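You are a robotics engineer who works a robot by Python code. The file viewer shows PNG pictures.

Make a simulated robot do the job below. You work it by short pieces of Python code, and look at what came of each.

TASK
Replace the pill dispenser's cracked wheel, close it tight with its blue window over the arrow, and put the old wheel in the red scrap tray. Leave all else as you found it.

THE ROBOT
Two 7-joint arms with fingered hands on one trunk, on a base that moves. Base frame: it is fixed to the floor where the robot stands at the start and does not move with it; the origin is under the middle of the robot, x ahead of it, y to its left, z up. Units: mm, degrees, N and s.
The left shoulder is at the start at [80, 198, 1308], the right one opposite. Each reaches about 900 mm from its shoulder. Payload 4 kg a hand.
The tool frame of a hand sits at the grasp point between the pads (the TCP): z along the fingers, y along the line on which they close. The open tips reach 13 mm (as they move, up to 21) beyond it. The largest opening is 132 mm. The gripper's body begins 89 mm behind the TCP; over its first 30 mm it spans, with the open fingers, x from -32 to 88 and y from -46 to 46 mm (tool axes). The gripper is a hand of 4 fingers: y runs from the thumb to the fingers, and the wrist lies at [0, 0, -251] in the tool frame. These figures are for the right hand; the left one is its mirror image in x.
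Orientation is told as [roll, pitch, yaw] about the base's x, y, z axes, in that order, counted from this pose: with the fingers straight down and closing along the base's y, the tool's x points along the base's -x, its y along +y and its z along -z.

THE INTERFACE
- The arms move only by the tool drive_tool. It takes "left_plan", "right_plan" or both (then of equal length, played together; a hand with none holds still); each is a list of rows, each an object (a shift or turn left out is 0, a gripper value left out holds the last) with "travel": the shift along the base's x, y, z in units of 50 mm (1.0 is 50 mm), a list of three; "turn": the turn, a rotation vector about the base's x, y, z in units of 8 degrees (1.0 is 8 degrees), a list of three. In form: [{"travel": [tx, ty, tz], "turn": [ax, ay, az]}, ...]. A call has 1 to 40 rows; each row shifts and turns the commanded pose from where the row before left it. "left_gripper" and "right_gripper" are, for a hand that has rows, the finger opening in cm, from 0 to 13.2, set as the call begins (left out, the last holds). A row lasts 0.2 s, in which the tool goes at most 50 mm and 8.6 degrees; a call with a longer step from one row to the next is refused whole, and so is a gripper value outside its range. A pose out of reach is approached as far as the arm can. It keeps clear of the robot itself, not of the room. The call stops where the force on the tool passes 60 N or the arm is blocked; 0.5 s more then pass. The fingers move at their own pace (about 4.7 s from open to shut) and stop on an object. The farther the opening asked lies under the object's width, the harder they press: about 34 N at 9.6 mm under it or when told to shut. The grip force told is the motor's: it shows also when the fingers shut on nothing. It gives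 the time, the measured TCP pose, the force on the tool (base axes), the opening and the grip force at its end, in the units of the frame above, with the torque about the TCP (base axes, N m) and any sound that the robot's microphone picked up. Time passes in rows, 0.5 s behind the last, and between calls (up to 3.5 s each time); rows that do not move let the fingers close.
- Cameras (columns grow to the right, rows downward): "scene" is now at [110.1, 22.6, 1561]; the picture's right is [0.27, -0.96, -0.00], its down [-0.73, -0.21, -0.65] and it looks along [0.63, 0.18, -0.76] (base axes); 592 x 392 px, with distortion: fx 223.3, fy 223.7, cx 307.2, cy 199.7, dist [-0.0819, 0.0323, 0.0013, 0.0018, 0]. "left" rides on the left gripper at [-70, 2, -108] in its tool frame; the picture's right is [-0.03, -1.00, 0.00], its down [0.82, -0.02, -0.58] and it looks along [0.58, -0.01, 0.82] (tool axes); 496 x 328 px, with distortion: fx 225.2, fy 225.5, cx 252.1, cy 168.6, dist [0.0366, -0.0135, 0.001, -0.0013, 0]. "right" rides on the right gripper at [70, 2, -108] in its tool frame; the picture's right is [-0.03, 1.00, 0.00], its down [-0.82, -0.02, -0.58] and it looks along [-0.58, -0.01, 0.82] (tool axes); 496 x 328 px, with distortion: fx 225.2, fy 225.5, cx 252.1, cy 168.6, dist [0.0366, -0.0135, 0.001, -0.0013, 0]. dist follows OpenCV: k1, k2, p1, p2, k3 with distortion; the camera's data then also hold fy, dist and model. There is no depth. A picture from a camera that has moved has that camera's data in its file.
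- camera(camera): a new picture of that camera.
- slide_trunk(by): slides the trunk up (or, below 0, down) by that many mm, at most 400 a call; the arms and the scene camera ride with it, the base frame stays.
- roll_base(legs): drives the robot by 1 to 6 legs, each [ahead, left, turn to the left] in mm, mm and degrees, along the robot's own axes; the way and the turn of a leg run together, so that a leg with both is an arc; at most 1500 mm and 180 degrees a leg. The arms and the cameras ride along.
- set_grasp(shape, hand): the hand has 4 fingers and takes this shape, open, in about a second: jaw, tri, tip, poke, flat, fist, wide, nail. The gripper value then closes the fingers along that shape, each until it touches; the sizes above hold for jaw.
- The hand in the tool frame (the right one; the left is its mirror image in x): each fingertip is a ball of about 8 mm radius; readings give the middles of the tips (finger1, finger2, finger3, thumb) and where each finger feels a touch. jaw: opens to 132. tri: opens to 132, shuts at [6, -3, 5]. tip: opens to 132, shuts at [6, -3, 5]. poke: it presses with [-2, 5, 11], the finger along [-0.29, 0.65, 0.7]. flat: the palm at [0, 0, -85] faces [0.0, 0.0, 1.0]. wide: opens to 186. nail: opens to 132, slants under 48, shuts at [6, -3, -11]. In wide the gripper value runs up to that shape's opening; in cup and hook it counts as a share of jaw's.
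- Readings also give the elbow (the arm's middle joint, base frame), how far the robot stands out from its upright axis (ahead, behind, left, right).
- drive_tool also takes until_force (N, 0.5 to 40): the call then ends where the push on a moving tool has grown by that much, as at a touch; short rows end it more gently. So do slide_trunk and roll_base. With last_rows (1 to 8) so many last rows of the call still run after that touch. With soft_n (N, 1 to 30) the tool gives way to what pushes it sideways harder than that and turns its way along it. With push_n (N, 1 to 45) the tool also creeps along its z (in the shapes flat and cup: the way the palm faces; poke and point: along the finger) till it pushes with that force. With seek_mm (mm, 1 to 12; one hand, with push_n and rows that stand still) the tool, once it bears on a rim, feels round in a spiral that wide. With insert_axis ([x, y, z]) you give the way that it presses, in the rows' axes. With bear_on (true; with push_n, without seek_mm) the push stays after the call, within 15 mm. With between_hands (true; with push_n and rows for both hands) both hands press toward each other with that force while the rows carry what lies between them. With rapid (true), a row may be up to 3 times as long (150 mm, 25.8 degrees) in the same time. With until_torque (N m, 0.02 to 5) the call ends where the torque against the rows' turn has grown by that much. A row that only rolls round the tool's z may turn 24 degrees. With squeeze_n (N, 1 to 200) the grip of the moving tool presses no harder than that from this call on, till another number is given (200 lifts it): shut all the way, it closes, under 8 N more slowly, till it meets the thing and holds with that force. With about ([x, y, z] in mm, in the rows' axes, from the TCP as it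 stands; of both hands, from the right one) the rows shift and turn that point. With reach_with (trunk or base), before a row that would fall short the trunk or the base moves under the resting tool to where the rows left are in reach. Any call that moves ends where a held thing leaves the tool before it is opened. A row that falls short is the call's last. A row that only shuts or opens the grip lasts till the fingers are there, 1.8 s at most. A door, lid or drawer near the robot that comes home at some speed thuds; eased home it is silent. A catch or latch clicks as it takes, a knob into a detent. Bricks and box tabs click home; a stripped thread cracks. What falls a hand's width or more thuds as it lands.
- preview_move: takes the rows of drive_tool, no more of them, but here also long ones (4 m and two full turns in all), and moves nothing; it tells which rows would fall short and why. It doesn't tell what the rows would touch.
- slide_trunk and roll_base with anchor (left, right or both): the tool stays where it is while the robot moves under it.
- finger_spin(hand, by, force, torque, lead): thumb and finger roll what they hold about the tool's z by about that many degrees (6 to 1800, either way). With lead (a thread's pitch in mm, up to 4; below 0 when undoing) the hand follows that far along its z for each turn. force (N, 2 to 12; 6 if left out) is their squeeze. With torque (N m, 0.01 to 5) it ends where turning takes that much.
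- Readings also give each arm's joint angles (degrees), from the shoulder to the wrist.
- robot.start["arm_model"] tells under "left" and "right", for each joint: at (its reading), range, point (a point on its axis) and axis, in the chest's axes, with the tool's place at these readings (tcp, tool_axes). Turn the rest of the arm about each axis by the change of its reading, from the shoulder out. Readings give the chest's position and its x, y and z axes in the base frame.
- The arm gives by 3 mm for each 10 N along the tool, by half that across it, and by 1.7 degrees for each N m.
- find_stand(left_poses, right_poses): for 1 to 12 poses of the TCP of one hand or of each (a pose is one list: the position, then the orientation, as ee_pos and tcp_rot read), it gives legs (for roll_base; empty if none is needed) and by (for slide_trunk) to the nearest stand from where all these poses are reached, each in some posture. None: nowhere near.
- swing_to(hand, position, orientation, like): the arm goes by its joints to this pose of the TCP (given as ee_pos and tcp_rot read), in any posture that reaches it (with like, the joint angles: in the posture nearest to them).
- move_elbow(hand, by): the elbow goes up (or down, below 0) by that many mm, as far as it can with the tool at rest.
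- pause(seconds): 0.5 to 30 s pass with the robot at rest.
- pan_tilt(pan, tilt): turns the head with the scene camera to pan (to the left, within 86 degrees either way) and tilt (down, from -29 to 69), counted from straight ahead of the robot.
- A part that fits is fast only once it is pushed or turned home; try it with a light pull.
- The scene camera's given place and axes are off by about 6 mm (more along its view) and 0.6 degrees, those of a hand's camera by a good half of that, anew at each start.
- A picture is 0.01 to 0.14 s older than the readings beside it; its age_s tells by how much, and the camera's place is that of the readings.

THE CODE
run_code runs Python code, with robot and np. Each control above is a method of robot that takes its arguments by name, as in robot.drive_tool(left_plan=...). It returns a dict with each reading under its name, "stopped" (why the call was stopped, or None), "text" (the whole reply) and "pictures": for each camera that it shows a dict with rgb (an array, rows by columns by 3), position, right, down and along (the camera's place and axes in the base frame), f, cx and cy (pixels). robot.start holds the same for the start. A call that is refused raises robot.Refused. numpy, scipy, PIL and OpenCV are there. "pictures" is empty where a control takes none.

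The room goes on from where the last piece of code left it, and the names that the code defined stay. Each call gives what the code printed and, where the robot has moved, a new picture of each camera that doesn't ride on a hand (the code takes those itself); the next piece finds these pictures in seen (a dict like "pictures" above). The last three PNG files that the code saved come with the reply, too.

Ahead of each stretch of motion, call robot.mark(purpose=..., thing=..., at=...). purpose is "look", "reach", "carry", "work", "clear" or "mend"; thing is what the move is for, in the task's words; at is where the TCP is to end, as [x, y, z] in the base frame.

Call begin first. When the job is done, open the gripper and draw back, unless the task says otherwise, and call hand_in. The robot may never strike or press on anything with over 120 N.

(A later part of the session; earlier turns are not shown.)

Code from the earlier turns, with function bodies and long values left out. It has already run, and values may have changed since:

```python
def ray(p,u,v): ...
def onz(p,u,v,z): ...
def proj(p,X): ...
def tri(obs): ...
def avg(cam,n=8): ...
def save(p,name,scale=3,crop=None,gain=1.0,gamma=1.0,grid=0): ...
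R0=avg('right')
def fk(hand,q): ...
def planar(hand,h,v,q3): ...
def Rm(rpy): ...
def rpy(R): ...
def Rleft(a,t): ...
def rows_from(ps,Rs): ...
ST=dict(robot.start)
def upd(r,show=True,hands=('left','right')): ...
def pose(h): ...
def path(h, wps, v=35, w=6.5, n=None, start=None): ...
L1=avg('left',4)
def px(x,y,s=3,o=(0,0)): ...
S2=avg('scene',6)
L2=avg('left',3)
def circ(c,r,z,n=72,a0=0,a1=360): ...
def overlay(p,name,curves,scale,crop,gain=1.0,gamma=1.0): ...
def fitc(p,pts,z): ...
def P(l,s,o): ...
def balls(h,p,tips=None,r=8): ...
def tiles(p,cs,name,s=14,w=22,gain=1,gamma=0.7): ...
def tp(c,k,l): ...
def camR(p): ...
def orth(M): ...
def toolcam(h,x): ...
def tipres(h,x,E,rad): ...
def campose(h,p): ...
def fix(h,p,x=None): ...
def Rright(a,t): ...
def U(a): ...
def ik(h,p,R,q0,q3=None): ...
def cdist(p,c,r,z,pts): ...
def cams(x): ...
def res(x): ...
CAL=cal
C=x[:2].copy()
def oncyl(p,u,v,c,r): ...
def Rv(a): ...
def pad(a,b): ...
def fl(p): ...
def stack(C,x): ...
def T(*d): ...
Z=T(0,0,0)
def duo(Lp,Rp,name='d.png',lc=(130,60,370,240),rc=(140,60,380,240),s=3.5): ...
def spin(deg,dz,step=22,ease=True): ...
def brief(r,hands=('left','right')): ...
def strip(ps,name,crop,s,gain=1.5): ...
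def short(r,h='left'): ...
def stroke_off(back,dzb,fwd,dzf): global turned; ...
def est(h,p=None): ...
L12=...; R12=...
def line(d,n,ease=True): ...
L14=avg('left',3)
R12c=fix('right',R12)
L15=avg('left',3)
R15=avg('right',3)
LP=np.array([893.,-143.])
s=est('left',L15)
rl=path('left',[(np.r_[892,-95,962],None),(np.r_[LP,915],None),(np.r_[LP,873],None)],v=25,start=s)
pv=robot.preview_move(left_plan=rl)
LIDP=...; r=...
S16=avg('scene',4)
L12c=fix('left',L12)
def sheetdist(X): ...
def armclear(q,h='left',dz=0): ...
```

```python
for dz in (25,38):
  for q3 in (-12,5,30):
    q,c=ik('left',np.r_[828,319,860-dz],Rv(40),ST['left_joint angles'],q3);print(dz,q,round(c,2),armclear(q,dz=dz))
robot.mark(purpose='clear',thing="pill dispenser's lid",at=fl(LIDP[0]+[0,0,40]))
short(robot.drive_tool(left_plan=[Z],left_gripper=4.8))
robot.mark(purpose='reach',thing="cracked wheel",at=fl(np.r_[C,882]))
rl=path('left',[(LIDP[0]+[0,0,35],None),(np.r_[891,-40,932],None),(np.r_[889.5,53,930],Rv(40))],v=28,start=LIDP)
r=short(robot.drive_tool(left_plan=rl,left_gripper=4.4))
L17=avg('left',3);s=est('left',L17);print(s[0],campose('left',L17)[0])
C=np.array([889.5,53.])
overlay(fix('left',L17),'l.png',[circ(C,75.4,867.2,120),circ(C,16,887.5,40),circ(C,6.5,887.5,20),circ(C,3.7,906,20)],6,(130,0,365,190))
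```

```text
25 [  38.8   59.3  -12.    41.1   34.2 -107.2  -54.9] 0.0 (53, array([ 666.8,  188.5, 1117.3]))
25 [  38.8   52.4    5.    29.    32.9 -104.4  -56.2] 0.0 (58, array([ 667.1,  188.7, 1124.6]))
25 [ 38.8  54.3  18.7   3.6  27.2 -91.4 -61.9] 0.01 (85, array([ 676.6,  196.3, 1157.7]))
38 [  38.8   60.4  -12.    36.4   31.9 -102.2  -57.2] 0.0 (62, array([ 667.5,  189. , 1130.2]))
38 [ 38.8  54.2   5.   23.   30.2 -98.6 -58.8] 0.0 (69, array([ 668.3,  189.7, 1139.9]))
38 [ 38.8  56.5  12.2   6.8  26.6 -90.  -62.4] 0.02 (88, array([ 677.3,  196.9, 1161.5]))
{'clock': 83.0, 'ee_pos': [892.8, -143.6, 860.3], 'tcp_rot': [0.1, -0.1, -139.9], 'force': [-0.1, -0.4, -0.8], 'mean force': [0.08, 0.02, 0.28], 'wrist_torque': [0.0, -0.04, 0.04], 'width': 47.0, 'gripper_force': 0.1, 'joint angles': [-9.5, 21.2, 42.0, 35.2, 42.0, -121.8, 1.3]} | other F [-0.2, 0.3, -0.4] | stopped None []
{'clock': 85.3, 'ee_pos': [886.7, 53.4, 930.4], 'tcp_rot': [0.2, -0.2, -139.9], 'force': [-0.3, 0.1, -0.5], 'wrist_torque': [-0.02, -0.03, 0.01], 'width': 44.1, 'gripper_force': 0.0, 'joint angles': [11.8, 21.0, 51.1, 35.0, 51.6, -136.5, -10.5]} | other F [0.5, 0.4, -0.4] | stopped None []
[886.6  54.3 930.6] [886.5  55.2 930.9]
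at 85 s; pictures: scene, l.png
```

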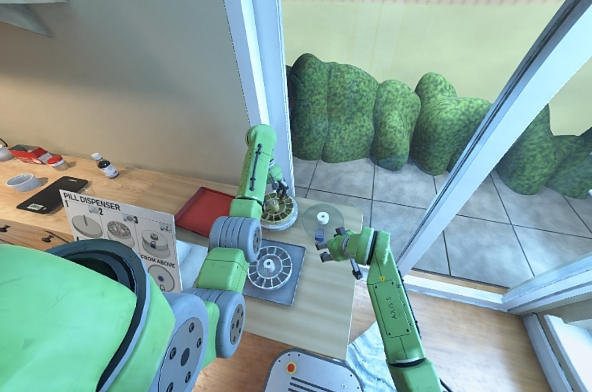

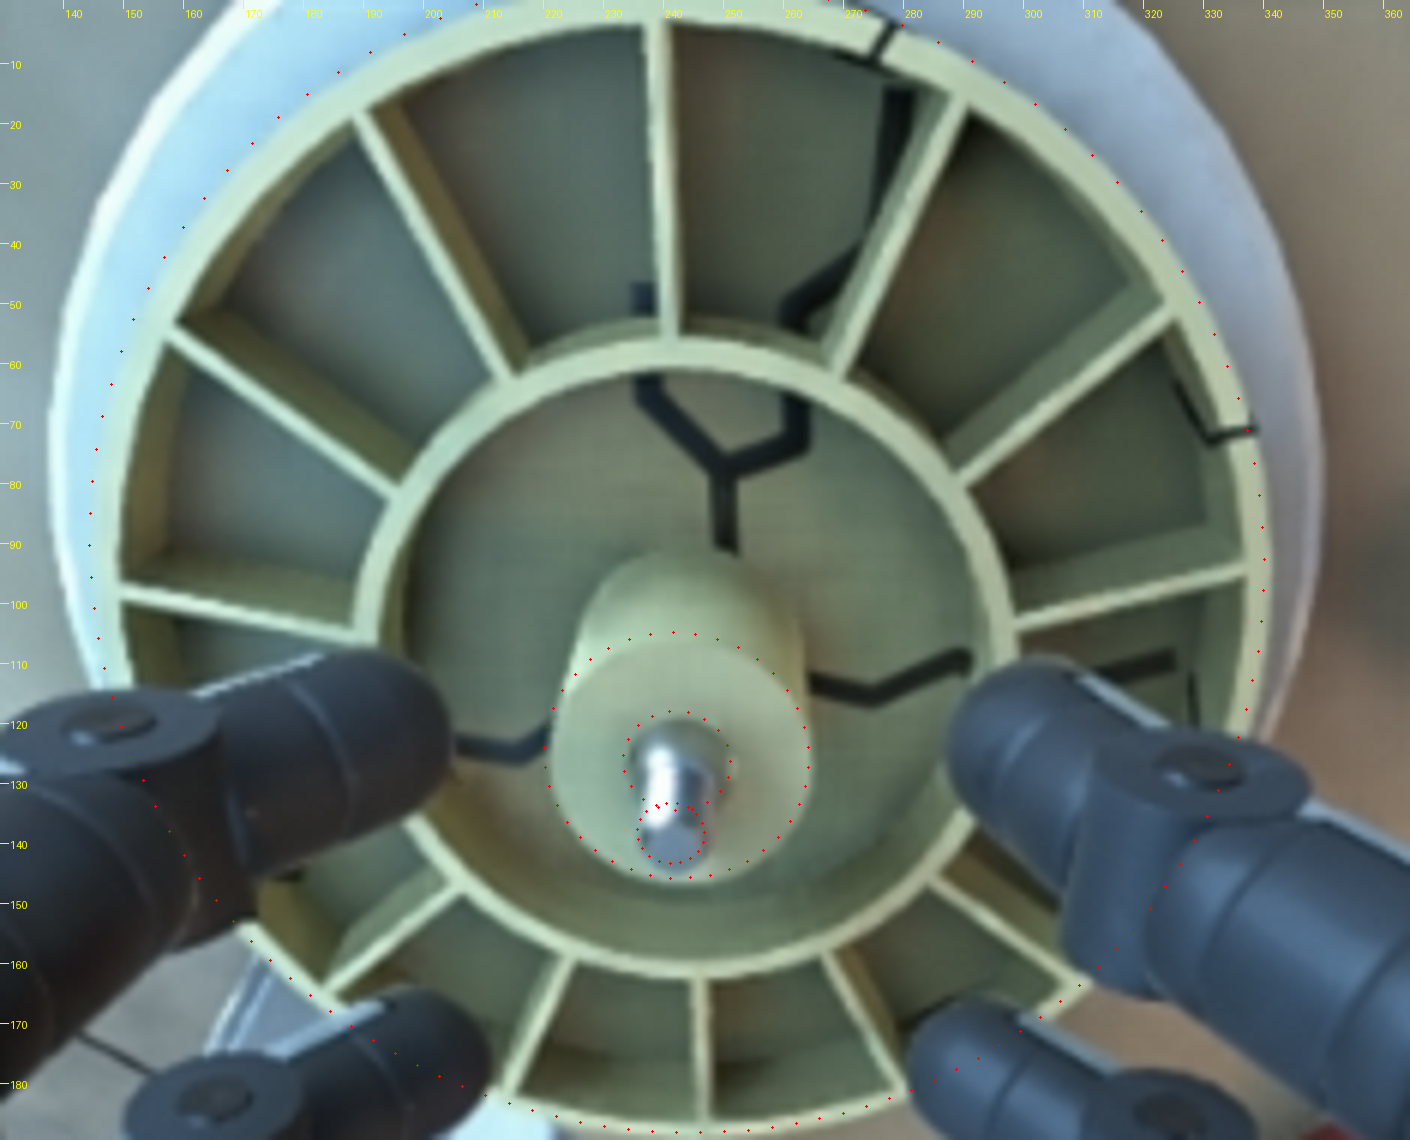

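```python
r=short(robot.drive_tool(left_plan=line([3.0,-1.2,881-s[0][2]],4)))
L18=avg('left',3);s=est('left',L18);print(s[0],campose('left',L18)[0])
TC=toolcam('left',CAL['left'])
def toolpic(p):
    # picture in a frame at the TCP: x along tool x, y = -tool y, z up
    q=dict(TC);F=np.diag([1.,-1,-1])
    for k in ('position','right','down','along'): q[k]=F@TC[k]
    q['rgb']=p['rgb'];return q
overlay(toolpic(L18),'l.png',[circ([0,0],75.4,867.2-s[0][2],120),circ([0,0],16,887.5-s[0][2],40),circ([0,0],6.5,887.5-s[0][2],20),circ([0,0],3.7,906-s[0][2],20)],5,(110,0,385,240))
```

```text
{'clock': 86.6, 'ee_pos': [891.9, 50.6, 881.0], 'tcp_rot': [0.1, -0.2, -139.9], 'force': [0.7, -0.5, 0.3], 'wrist_torque': [0.0, -0.01, 0.01], 'width': 44.2, 'gripper_force': 0.0, 'joint angles': [11.3, 22.2, 42.6, 36.6, 45.1, -126.8, -16.6]} | other F [-0.7, 0.2, -0.7] | stopped None []
[891.7  52.1 880.8] [891.6  53.6 880.7]
at 87 s; pictures: scene, l.png
```

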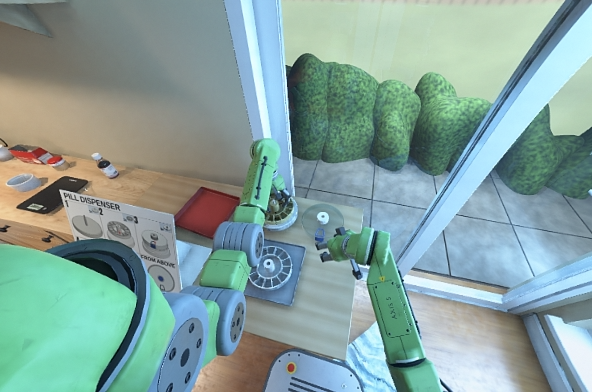

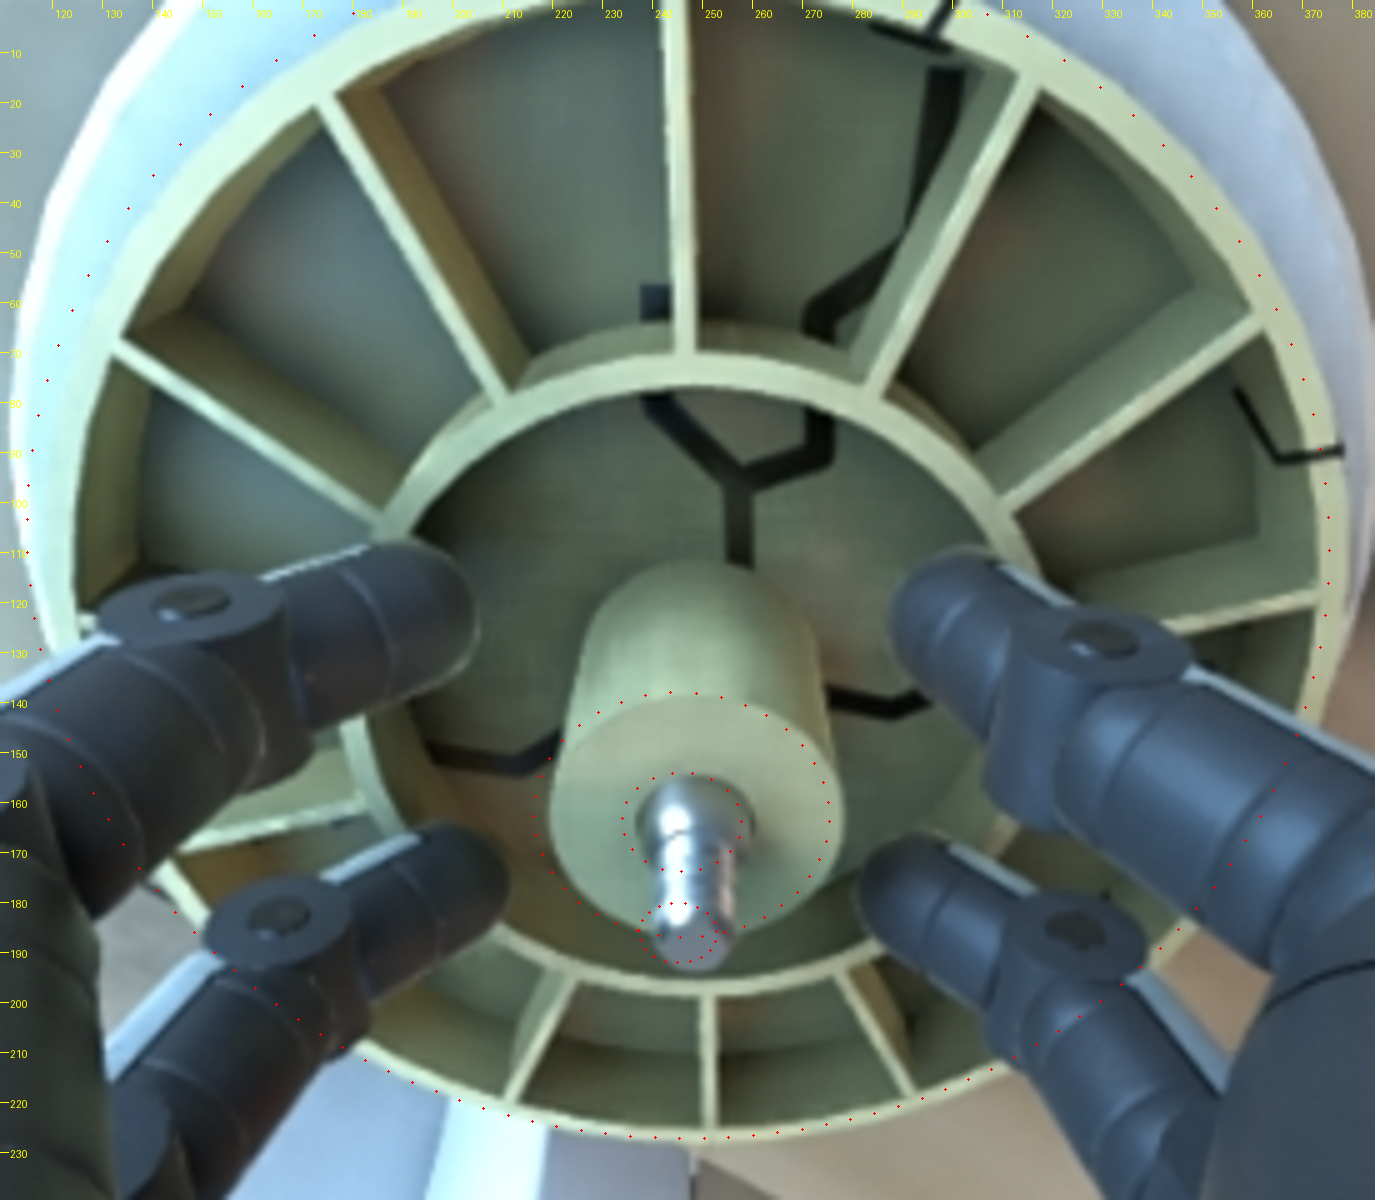

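```python
r=brief(robot.drive_tool(left_plan=[T(-1.1,1.3,0),Z,Z,Z,Z,Z,Z],left_gripper=0.8,squeeze_n=12),hands=('left',))
L19=avg('left',3);W0=est('left',L19);print(W0[0],campose('left',L19)[0])
robot.mark(purpose='carry',thing="cracked wheel",at=[828,320,857])
r=upd(robot.slide_trunk(by=38,until_force=4.5),hands=('left',))
L20=avg('left',3);R20=avg('right',3);print(est('left',L20)[0])
strip([L19,L20],'l.png',(110,0,385,240),3,gain=1);save(R20,'r.png',5,(220,100,420,260),gain=1.5)
```

```text
clock: 88.3
left_ee_pos: [891.6, 52.6, 880.3]
left_tcp_rot: [0.1, -0.1, -139.9]
left_force: [-0.5, 0.8, -0.8]
left_mean force: [-0.17, -0.22, 0.23]
left_wrist_torque: [0.01, -0.02, -0.02]
left_width: 10.6
left_gripper_force: 7.3
left_fingertips: [[-17.7, 10.9, 4.0], [18.2, 9.9, 4.6], [18.0, -10.0, 4.2], [-18.7, -9.5, 4.1]]
left_touch: [[-13.9, 7.6, 3.7], [12.9, 7.5, 4.1], [13.8, -5.4, 4.6], [-14.0, -7.1, 3.7]]
left_joint angles: [11.6, 22.0, 42.7, 36.8, 45.1, -126.8, -16.8]
stopped: None 
--
[890.9  53.2 880.6] [890.2  53.9 880.8]
clock: 91.5
left_ee_pos: [891.2, 53.0, 917.9]
left_tcp_rot: [0.1, -0.1, -139.9]
left_force: [-0.4, 1.5, -0.9]
left_wrist_torque: [-0.02, -0.03, 0.01]
left_width: 10.1
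left_gripper_force: 6.0
left_shape: tip
left_fingertips: [[-18.1, 11.6, 4.9], [18.2, 12.6, 3.4], [18.2, -11.8, 4.0], [-19.3, -11.6, 4.8]]
left_touch: [[-13.2, 8.1, 4.3], [12.9, 9.0, 3.5], [13.0, -6.3, 4.3], [-12.2, -8.2, 4.8]]
left_joint angles: [11.6, 22.0, 42.9, 36.7, 45.1, -126.8, -16.8]
left_elbow: [589.6, -10.2, 1147.3]
trunk travel left (down, up): [-752.0, 88.0]
robot x, y, heading: [286.2, -258.8, 0.5]
chest position: [286.6, -253.4, 1339.6]
--
[890.1  53.1 918.2]
at 91 s; pictures: scene, l.png, r.png
```

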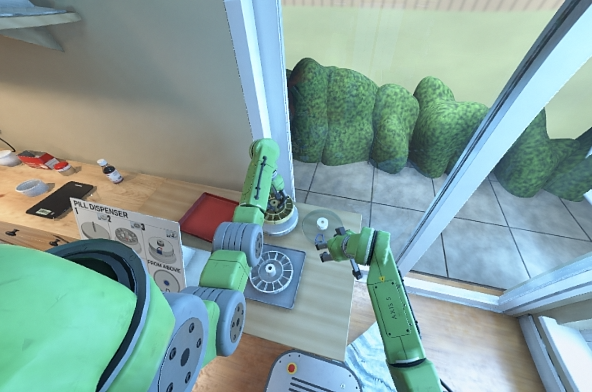

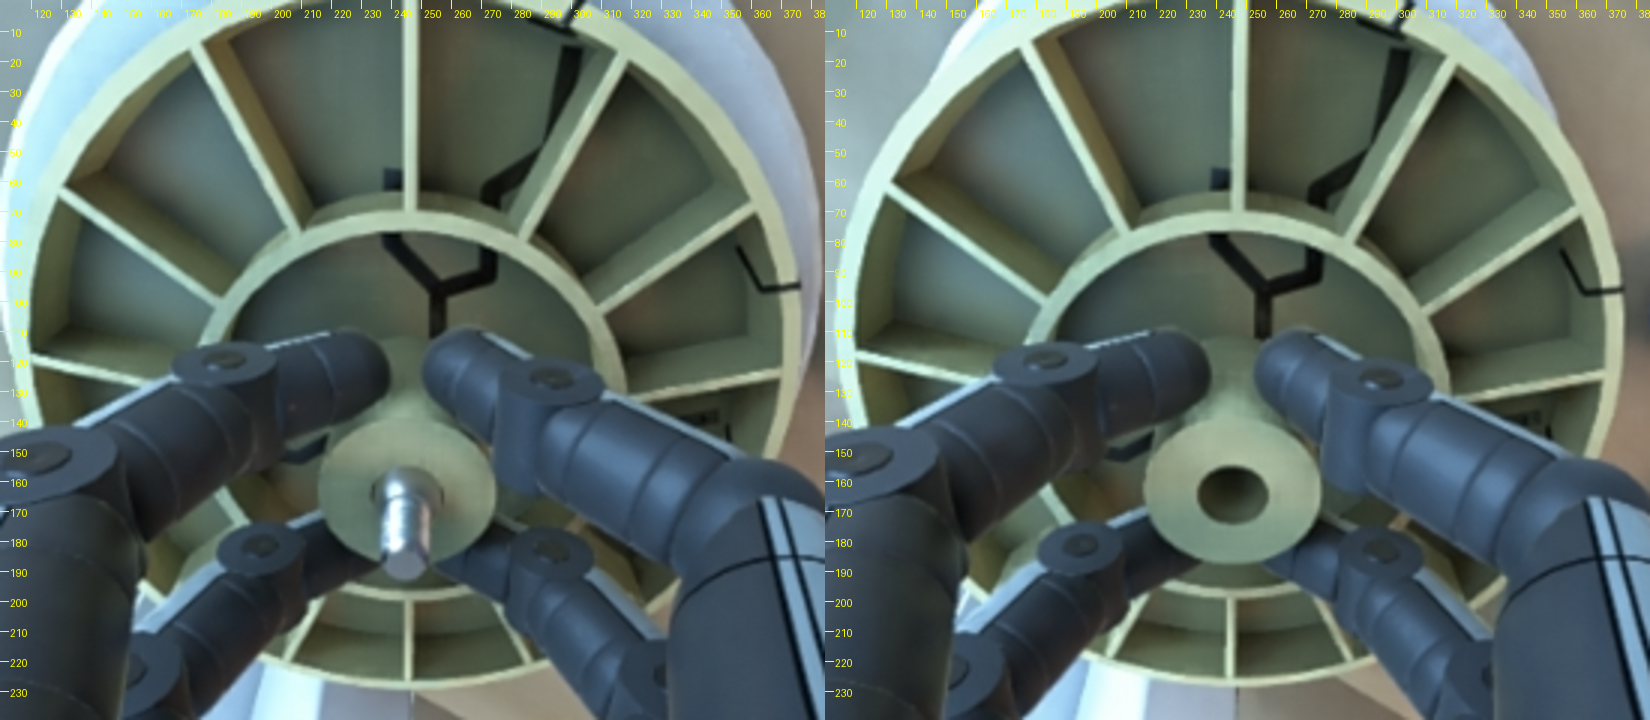

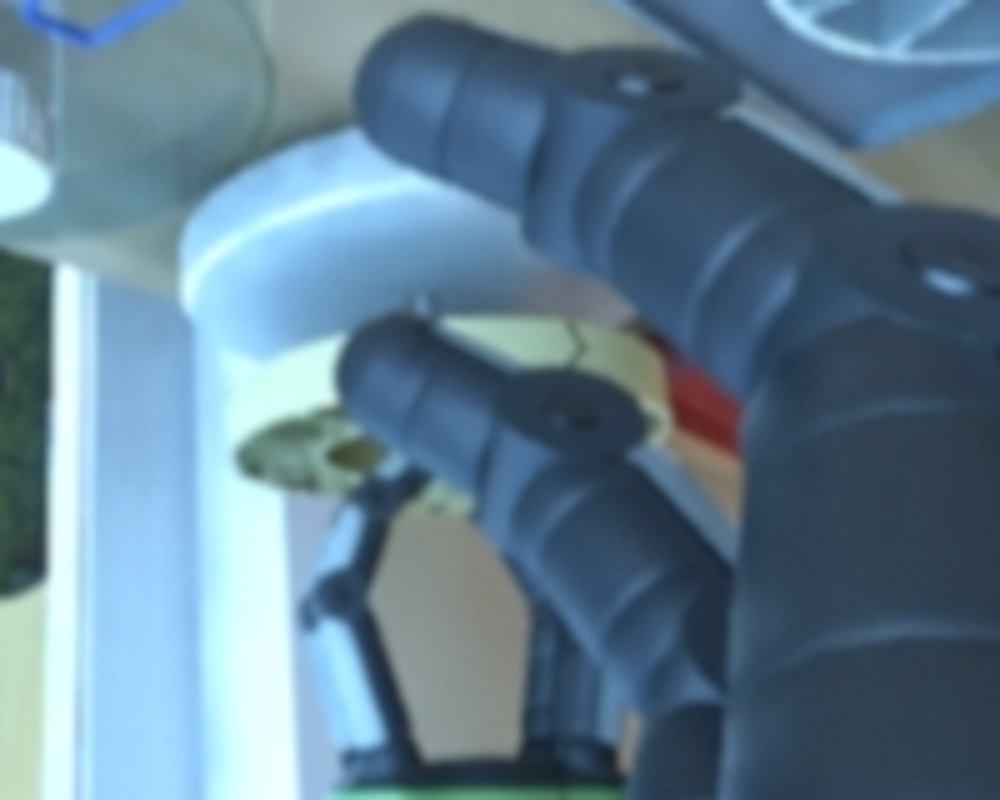

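```python
s=est('left',L20);TR=np.array([826.,321.])
for z in (950,920,890,857):
    print(z,[(armclear(ik('left',np.r_[TR,z],Rv(40),ST['left_joint angles'],q3)[0])[0]) for q3 in (-10,10,30)])
rl=path('left',[(s[0]+[-0.6,0,20],None),(s[0]+[-1,0,38],None),(np.r_[872,165,955],None),(np.r_[836,300,925],None),(np.r_[TR,895],None)],v=20,start=s)
rl2=line([0,0,-40],4)
pv=robot.preview_move(left_plan=rl+rl2);print(len(rl),pv['text'][:300])
if 'every row' in pv['text']:
    r=upd(robot.drive_tool(left_plan=rl),hands=('left',))
    print(armclear(ST['left_joint angles']))
    L21=avg('left',2);S21=avg('scene',4);save(L21,'l.png',2.5);save(S21,'s.png',6,(110,130,320,290),grid=10)
```

```text
950 [78, 84, 104]
920 [68, 74, 100]
890 [60, 68, 102]
857 [58, 73, 85]
19 every row is in reach
left fingertips at the last pose, as now bent (base frame): [[820.0, 300.0, 852.0], [848.0, 323.0, 852.0], [833.0, 341.0, 852.0], [805.0, 317.0, 851.0]]
clock: 95.8
left_ee_pos: [827.5, 321.2, 894.4]
left_tcp_rot: [0.1, -0.2, -139.9]
left_force: [-0.1, -0.4, -0.7]
left_wrist_torque: [0.04, -0.02, -0.01]
left_width: 9.2
left_gripper_force: 4.1
left_shape: tip
left_fingertips: [[-18.4, 11.2, 3.0], [17.7, 10.8, 3.4], [18.1, -10.7, 4.2], [-19.3, -11.6, 4.8]]
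left_touch: [[-13.6, 8.5, 3.5], [13.7, 8.0, 4.5], [13.6, -6.6, 4.8], [-13.0, -7.6, 3.8]]
left_joint angles: [39.0, 47.3, 16.3, 26.5, 35.5, -109.7, -53.8]
left_elbow: [587.9, 127.4, 1184.1]
left joints allow a turn about the tool's z of: [120.0, -230.0]
trunk travel left (down, up): [-752.0, 88.0]
robot x, y, heading: [286.2, -258.8, 0.5]
chest position: [286.7, -253.1, 1339.8]
--
(73, array([ 664.4,  189.3, 1146.7]))
at 96 s; pictures: scene, l.png, s.png
```

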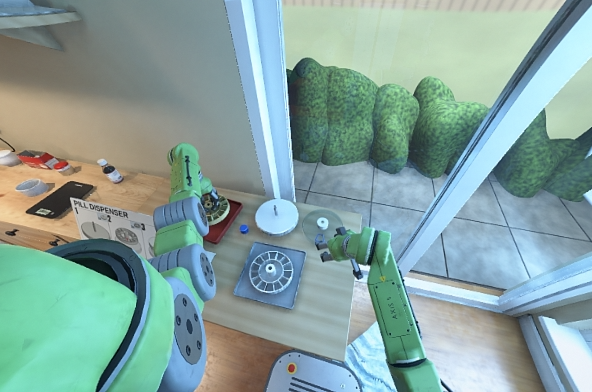

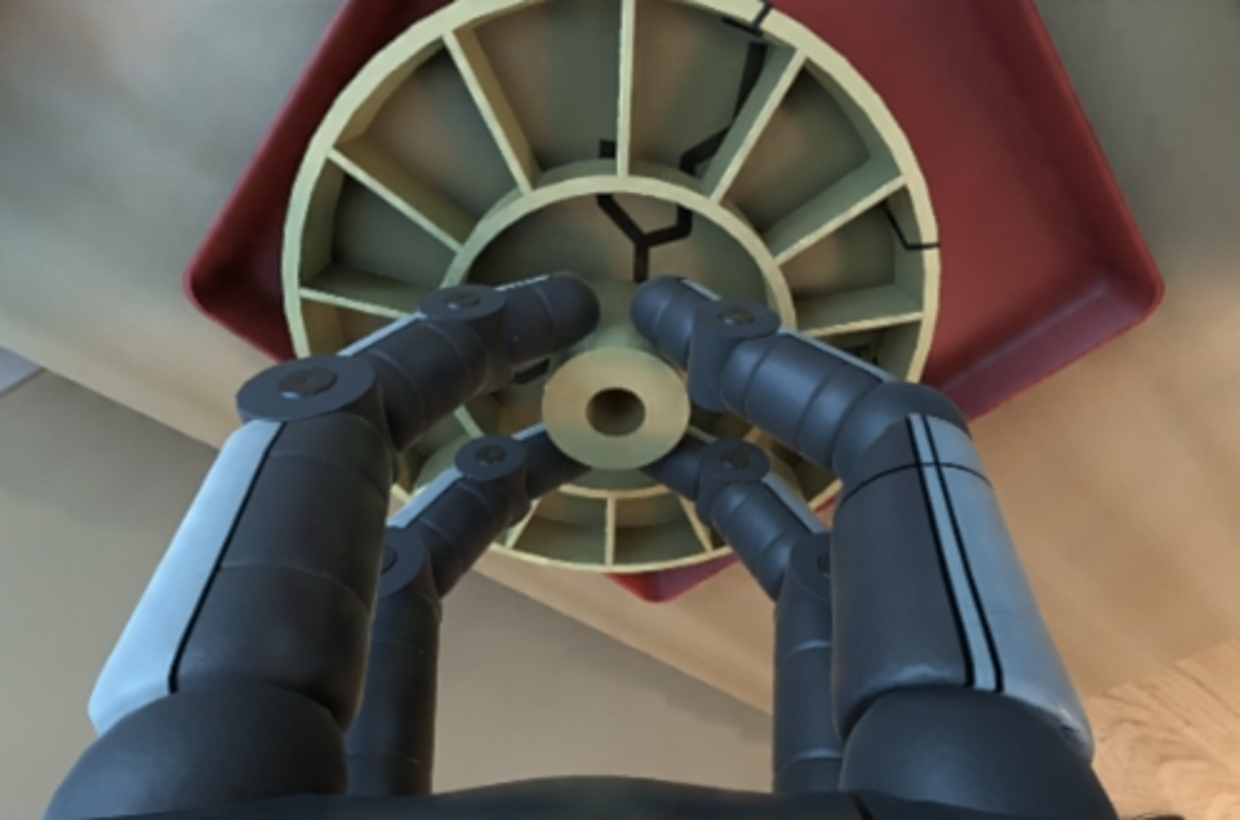

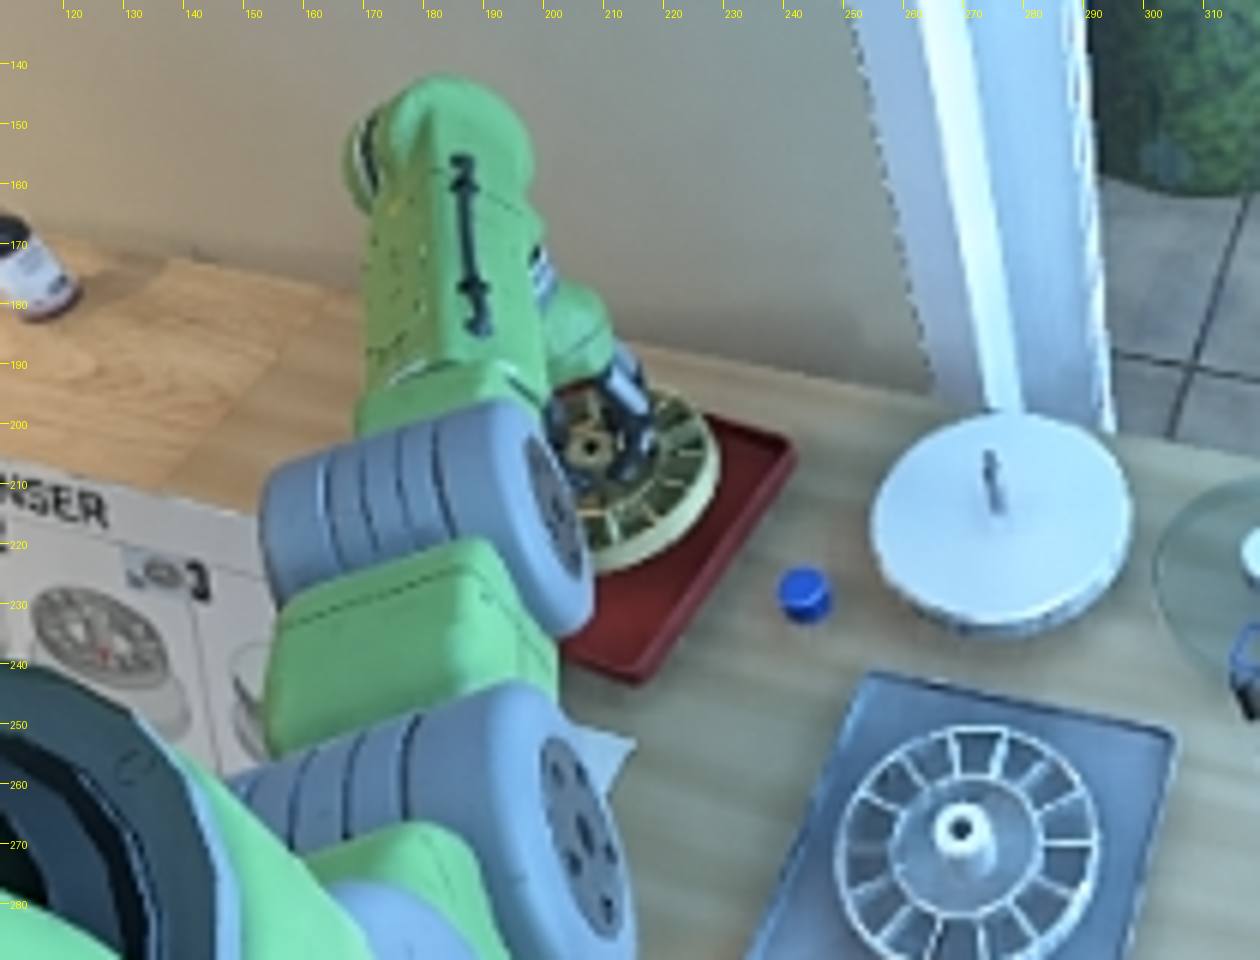

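```python
L21c=fix('left',L21);s=est('left',L21)
cs=[onz(L21c,*px(a,b,2.5),840) for a,b in [(175,287),(1172,297),(655,605)]];print(cs,(cs[0]+cs[1])/2,s[0])
e1=(cs[2]-cs[0])[:2];e1/=np.linalg.norm(e1);e2=np.array([-e1[1],e1[0]]);w=s[0][:2]-cs[0][:2];print('to right wall',w@e1,'to far wall',w@e2)
if min(w@e1,w@e2)>85:
    r=short(robot.drive_tool(left_plan=line([-2,1,863-s[0][2]],4)))
    print(armclear(ST['left_joint angles']),ST['chest position'])
    r=short(robot.drive_tool(left_plan=[T(0,0,-2.5)]*6,until_force=3.5))
    L22=avg('left',2);print(est('left',L22)[0],armclear(ST['left_joint angles']));save(L22,'l.png',2.5)
```

```text
[array([910. , 220.9, 840. ]), array([715.2, 446.8, 840. ]), array([926.9, 430.6, 840. ])] [812.6 333.9 840. ] [826.4 321.6 894.6]
to right wall 93.6317978365901 to far wall 91.43111917305711
{'clock': 97.3, 'ee_pos': [825.7, 321.0, 862.3], 'tcp_rot': [0.1, -0.1, -139.9], 'force': [-0.1, -0.8, -1.1], 'wrist_torque': [0.0, 0.0, -0.02], 'width': 9.2, 'gripper_force': 3.6, 'joint angles': [39.2, 51.7, 8.5, 24.0, 31.6, -101.5, -58.0]} | other F [0.4, 0.3, -0.4] | stopped None []
(64, array([ 664.6,  191.2, 1136.9])) [286.7, -253.1, 1339.8]
{'clock': 99.1, 'ee_pos': [824.5, 322.3, 856.8], 'tcp_rot': [0.1, -0.1, -139.9], 'force': [0.0, -0.1, 0.3], 'wrist_torque': [0.0, 0.03, 0.01], 'width': 9.3, 'gripper_force': 4.7, 'joint angles': [39.2, 52.4, 7.1, 23.5, 30.8, -99.7, -58.8]} | other F [-1.3, -0.2, 0.0] | stopped stopped in row 6 (left hand): the force on the tool changed by as much as was asked; the commanded pose now lies on the row's line, as far along as the tool got ["stopped in row 6 (left hand): the force on the tool changed by as much as was asked; the commanded pose now lies on the row's line, as far along as the tool got"]
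[824.2 322.6 856.1] (62, array([ 664.4,  191. , 1134.5]))
at 99 s; pictures: scene, l.png
```

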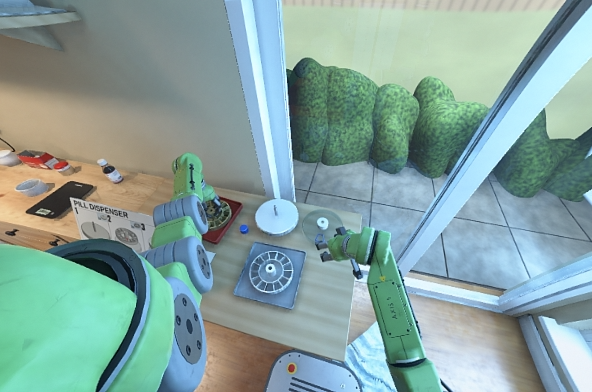

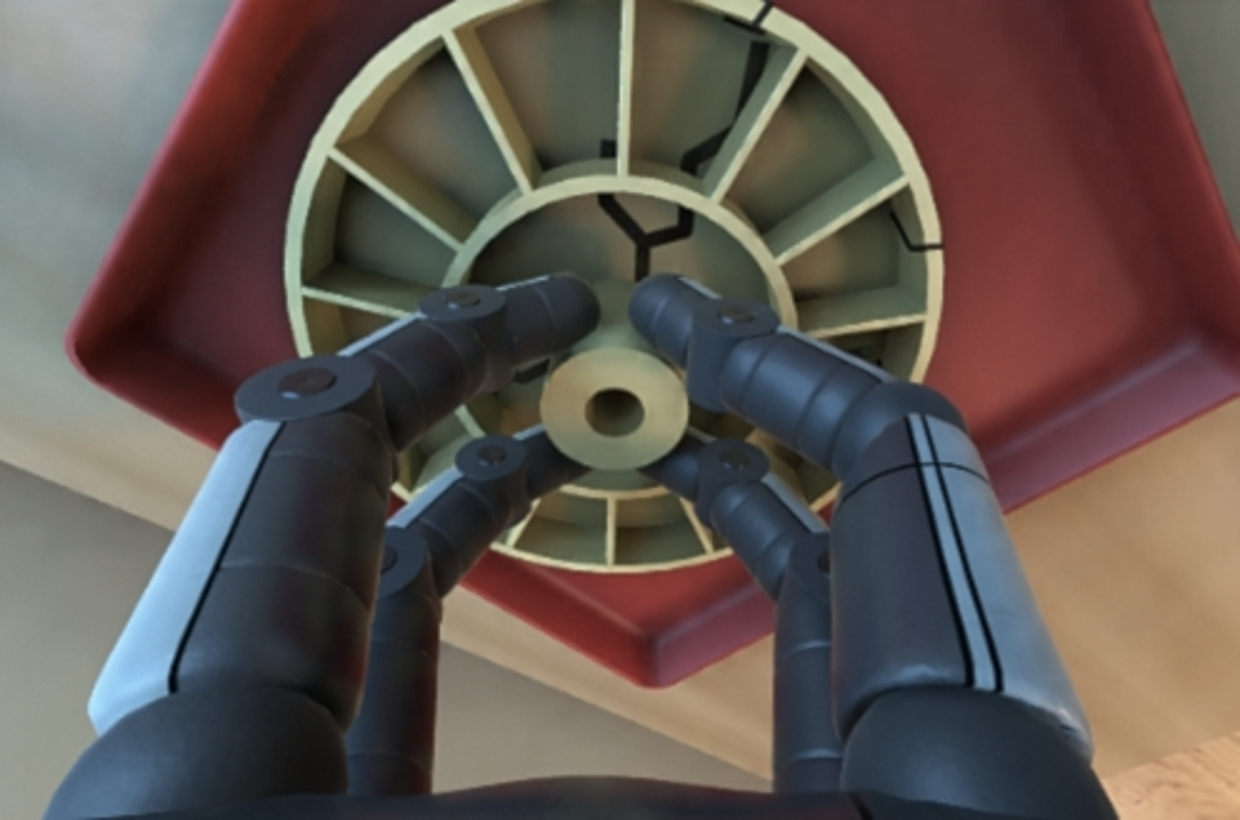

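```python
L2c=fix('left',L2)
NW,_=tri([(fix('right',R0),304.4,271.0),(L2c,372.0,70.2),(R12c,*px(1212,291,2.5))]);print(NW,_)
sp=np.array([onz(L2c,*px(a,b,6,(275,0)),NW[2]-20)[:2] for a,b in [(85,238),(60,440),(120,582),(240,660),(397,685),(573,660),(775,572),(975,425),(1135,213)]])
cc=onz(L2c,372.0,70.2,NW[2])[:2];an=np.degrees(np.arctan2(*(sp-cc).T[::-1]));per=360/14
ph=np.degrees(np.angle(np.exp(1j*np.radians(an)*14).mean()))/14;print('phase',ph,(an%per))
need=(183+per/2-ph+per/2)%per-per/2;print('turn needed',need)
aW=40-need
s=est('left',L22)
rl=path('left',[(s[0]+[0,0,35],None),(np.r_[835,215,935],None),(np.r_[790,75,940],Rv(aW))],v=30,start=s)
rl2=path('left',[(np.r_[NW[:2],905],None)],start=(np.r_[790,75,940.],Rv(aW)))
pv=robot.preview_move(left_plan=rl+rl2+line([0,0,-48],3));print(pv['text'][:300])
if 'every row' in pv['text']:
    robot.mark(purpose='clear',thing="cracked wheel",at=fl(s[0]+[0,0,35]))
    short(robot.drive_tool(left_plan=[Z],left_gripper=3.4))
    robot.mark(purpose='reach',thing="new wheel",at=fl(np.r_[NW[:2],857]))
    short(robot.drive_tool(left_plan=rl,left_gripper=4.4))
    L23=avg('left',3);L23c=fix('left',L23);C=np.array([890.3,53.3])
    overlay(L23c,'l.png',[circ(C,90.2,821,120),circ(C,90.2,843.8,120),circ(C,6,847,20),circ(C,3.7,906.5,20)],4,(60,20,400,280))
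```

```text
[658.3 -14.9 863.1] [np.float64(2.278808852998075), np.float64(1.4997696607254103), np.float64(1.1817041208014716)]
phase 3.375944232868657 [3.4 3.3 3.4 3.4 3.8 3.1 3.4 3.2 3.5]
turn needed 12.48119862427421
every row is in reach
left fingertips at the last pose, as now bent (base frame): [[648.0, -34.0, 852.0], [680.0, -17.0, 852.0], [670.0, 2.0, 852.0], [637.0, -15.0, 852.0]]
{'clock': 100.0, 'ee_pos': [824.6, 322.4, 856.5], 'tcp_rot': [0.1, -0.1, -139.9], 'force': [-0.4, 0.9, 1.2], 'mean force': [0.08, 0.29, 0.34], 'wrist_torque': [-0.02, -0.03, 0.0], 'width': 35.0, 'gripper_force': 0.0, 'joint angles': [39.2, 52.4, 6.9, 23.5, 30.7, -99.6, -58.8]} | other F [0.7, 0.0, -0.1] | stopped None []
{'clock': 102.9, 'ee_pos': [789.8, 73.3, 939.7], 'tcp_rot': [-0.1, 0.1, -152.3], 'force': [0.2, -0.6, 0.7], 'wrist_torque': [0.01, -0.01, 0.0], 'width': 44.0, 'gripper_force': 0.1, 'joint angles': [16.8, -6.5, 66.5, 50.1, 55.4, -141.9, -24.1]} | other F [-0.4, 0.2, 0.2] | stopped None []
at 103 s; pictures: scene, l.png
```

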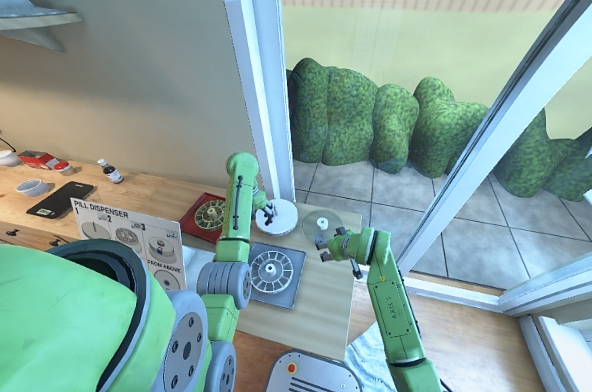

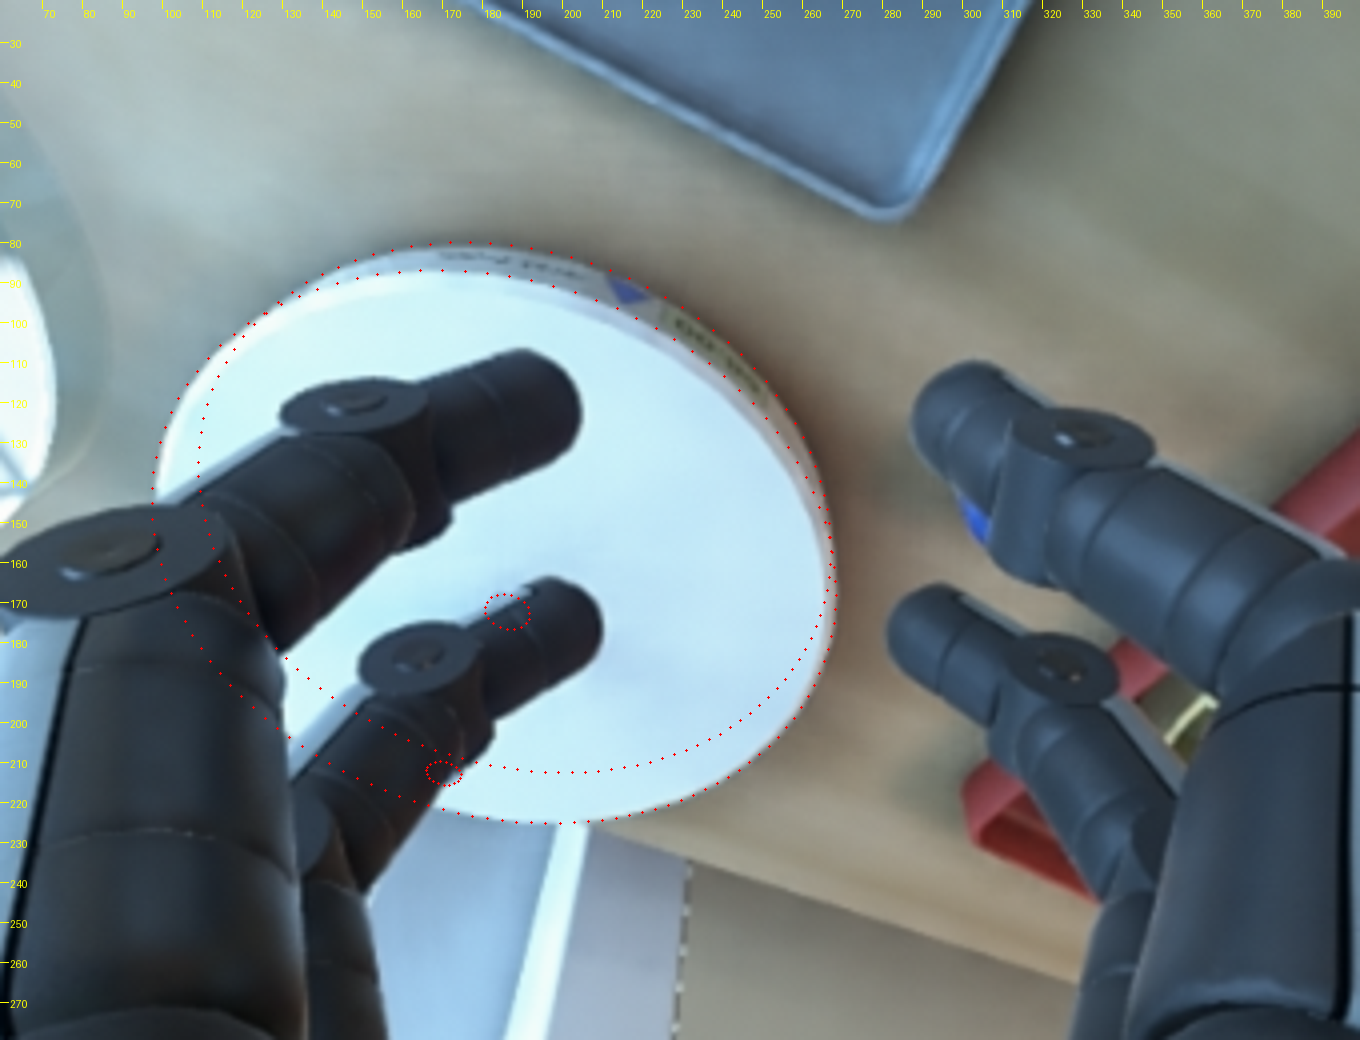

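```python
print('arrow',[round(np.degrees(np.arctan2(*(onz(L23c,*px(a,b,4,(60,20)),z)[:2]-C)[::-1]))%360,1) for a,b,z in [(620,305,840),(607,274,826),(650,296,826)]])
s=est('left',L23)
short(robot.drive_tool(left_plan=path('left',[(np.r_[NW[:2],895],Rv(aW))],v=30,start=s)))
L24=avg('left',3);s=est('left',L24);print(s[0],campose('left',L24)[0])
def wheelc(c,ztop): return [circ(c,75.4,ztop-20.3,120),circ(c,16,ztop,40),circ(c,6.5,ztop,20)]
overlay(toolpic(L24),'l.png',wheelc([0,0],863.1-s[0][2]),5,(110,0,385,240))
```

```text
arrow [np.float64(184.4), np.float64(187.8), np.float64(180.8)]
{'clock': 105.7, 'ee_pos': [660.2, -13.7, 895.8], 'tcp_rot': [-0.1, 0.1, -152.2], 'force': [0.1, 0.5, -0.4], 'wrist_torque': [-0.02, 0.0, 0.0], 'width': 44.0, 'gripper_force': 0.0, 'joint angles': [7.6, -43.5, 72.3, 79.3, 52.5, -138.2, -17.6]} | other F [0.6, -0.3, -0.1] | stopped None []
[660.2 -13.9 895.6] [660.1 -14.1 895.4]
at 106 s; pictures: scene, l.png
```

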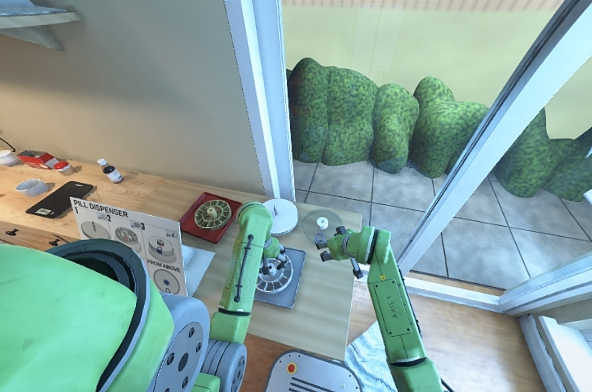

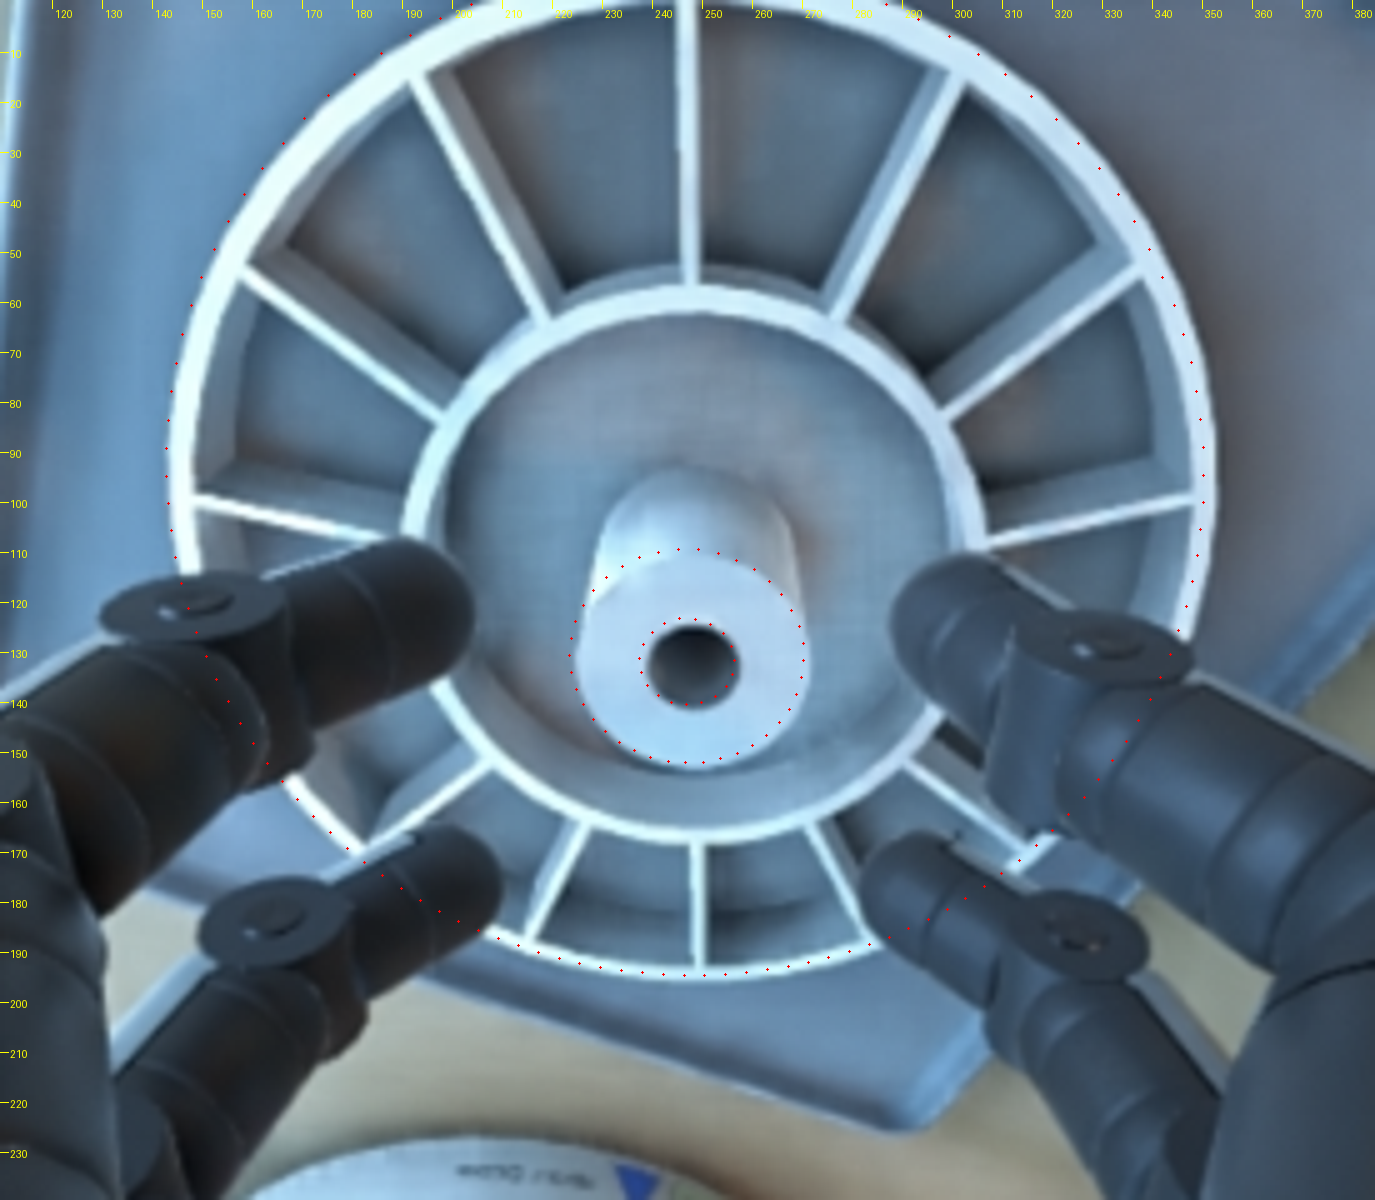

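```python
short(robot.drive_tool(left_plan=line([0.4,1.1,856.5-s[0][2]],4)))
r=brief(robot.drive_tool(left_plan=[Z,Z],left_gripper=0.6,squeeze_n=12),hands=('left',))
L25=avg('left',3);s=est('left',L25);print(s[0],campose('left',L25)[0])
strip([L20,L25],'l.png',(110,0,385,240),3,gain=1)
```

```text
{'clock': 106.8, 'ee_pos': [659.4, -12.9, 856.5], 'tcp_rot': [-0.2, 0.1, -152.3], 'force': [0.8, -0.4, 0.3], 'wrist_torque': [0.01, 0.02, 0.01], 'width': 43.9, 'gripper_force': 0.0, 'joint angles': [8.0, -40.2, 64.6, 79.2, 47.0, -130.1, -23.5]} | other F [1.2, -0.3, -0.2] | stopped None []
clock: 108.5
left_ee_pos: [659.1, -12.9, 856.4]
left_tcp_rot: [-0.1, 0.1, -152.3]
left_force: [-0.3, 1.2, -0.3]
left_mean force: [0.06, -0.04, 0.17]
left_wrist_torque: [-0.02, 0.01, -0.03]
left_width: 9.9
left_gripper_force: 12.0
left_fingertips: [[-18.1, 9.3, 3.7], [17.9, 10.9, 2.8], [18.0, -9.9, 4.0], [-19.1, -9.5, 4.5]]
left_touch: [[-14.1, 8.2, 4.0], [14.5, 6.8, 3.9], [12.2, -8.5, 4.7], [-14.8, -6.2, 3.5]]
left_joint angles: [8.0, -40.3, 64.6, 79.3, 46.9, -130.1, -23.6]
stopped: None 
--
[659.8 -12.5 856. ] [660.5 -12.2 855.5]
at 109 s; pictures: scene, l.png
```

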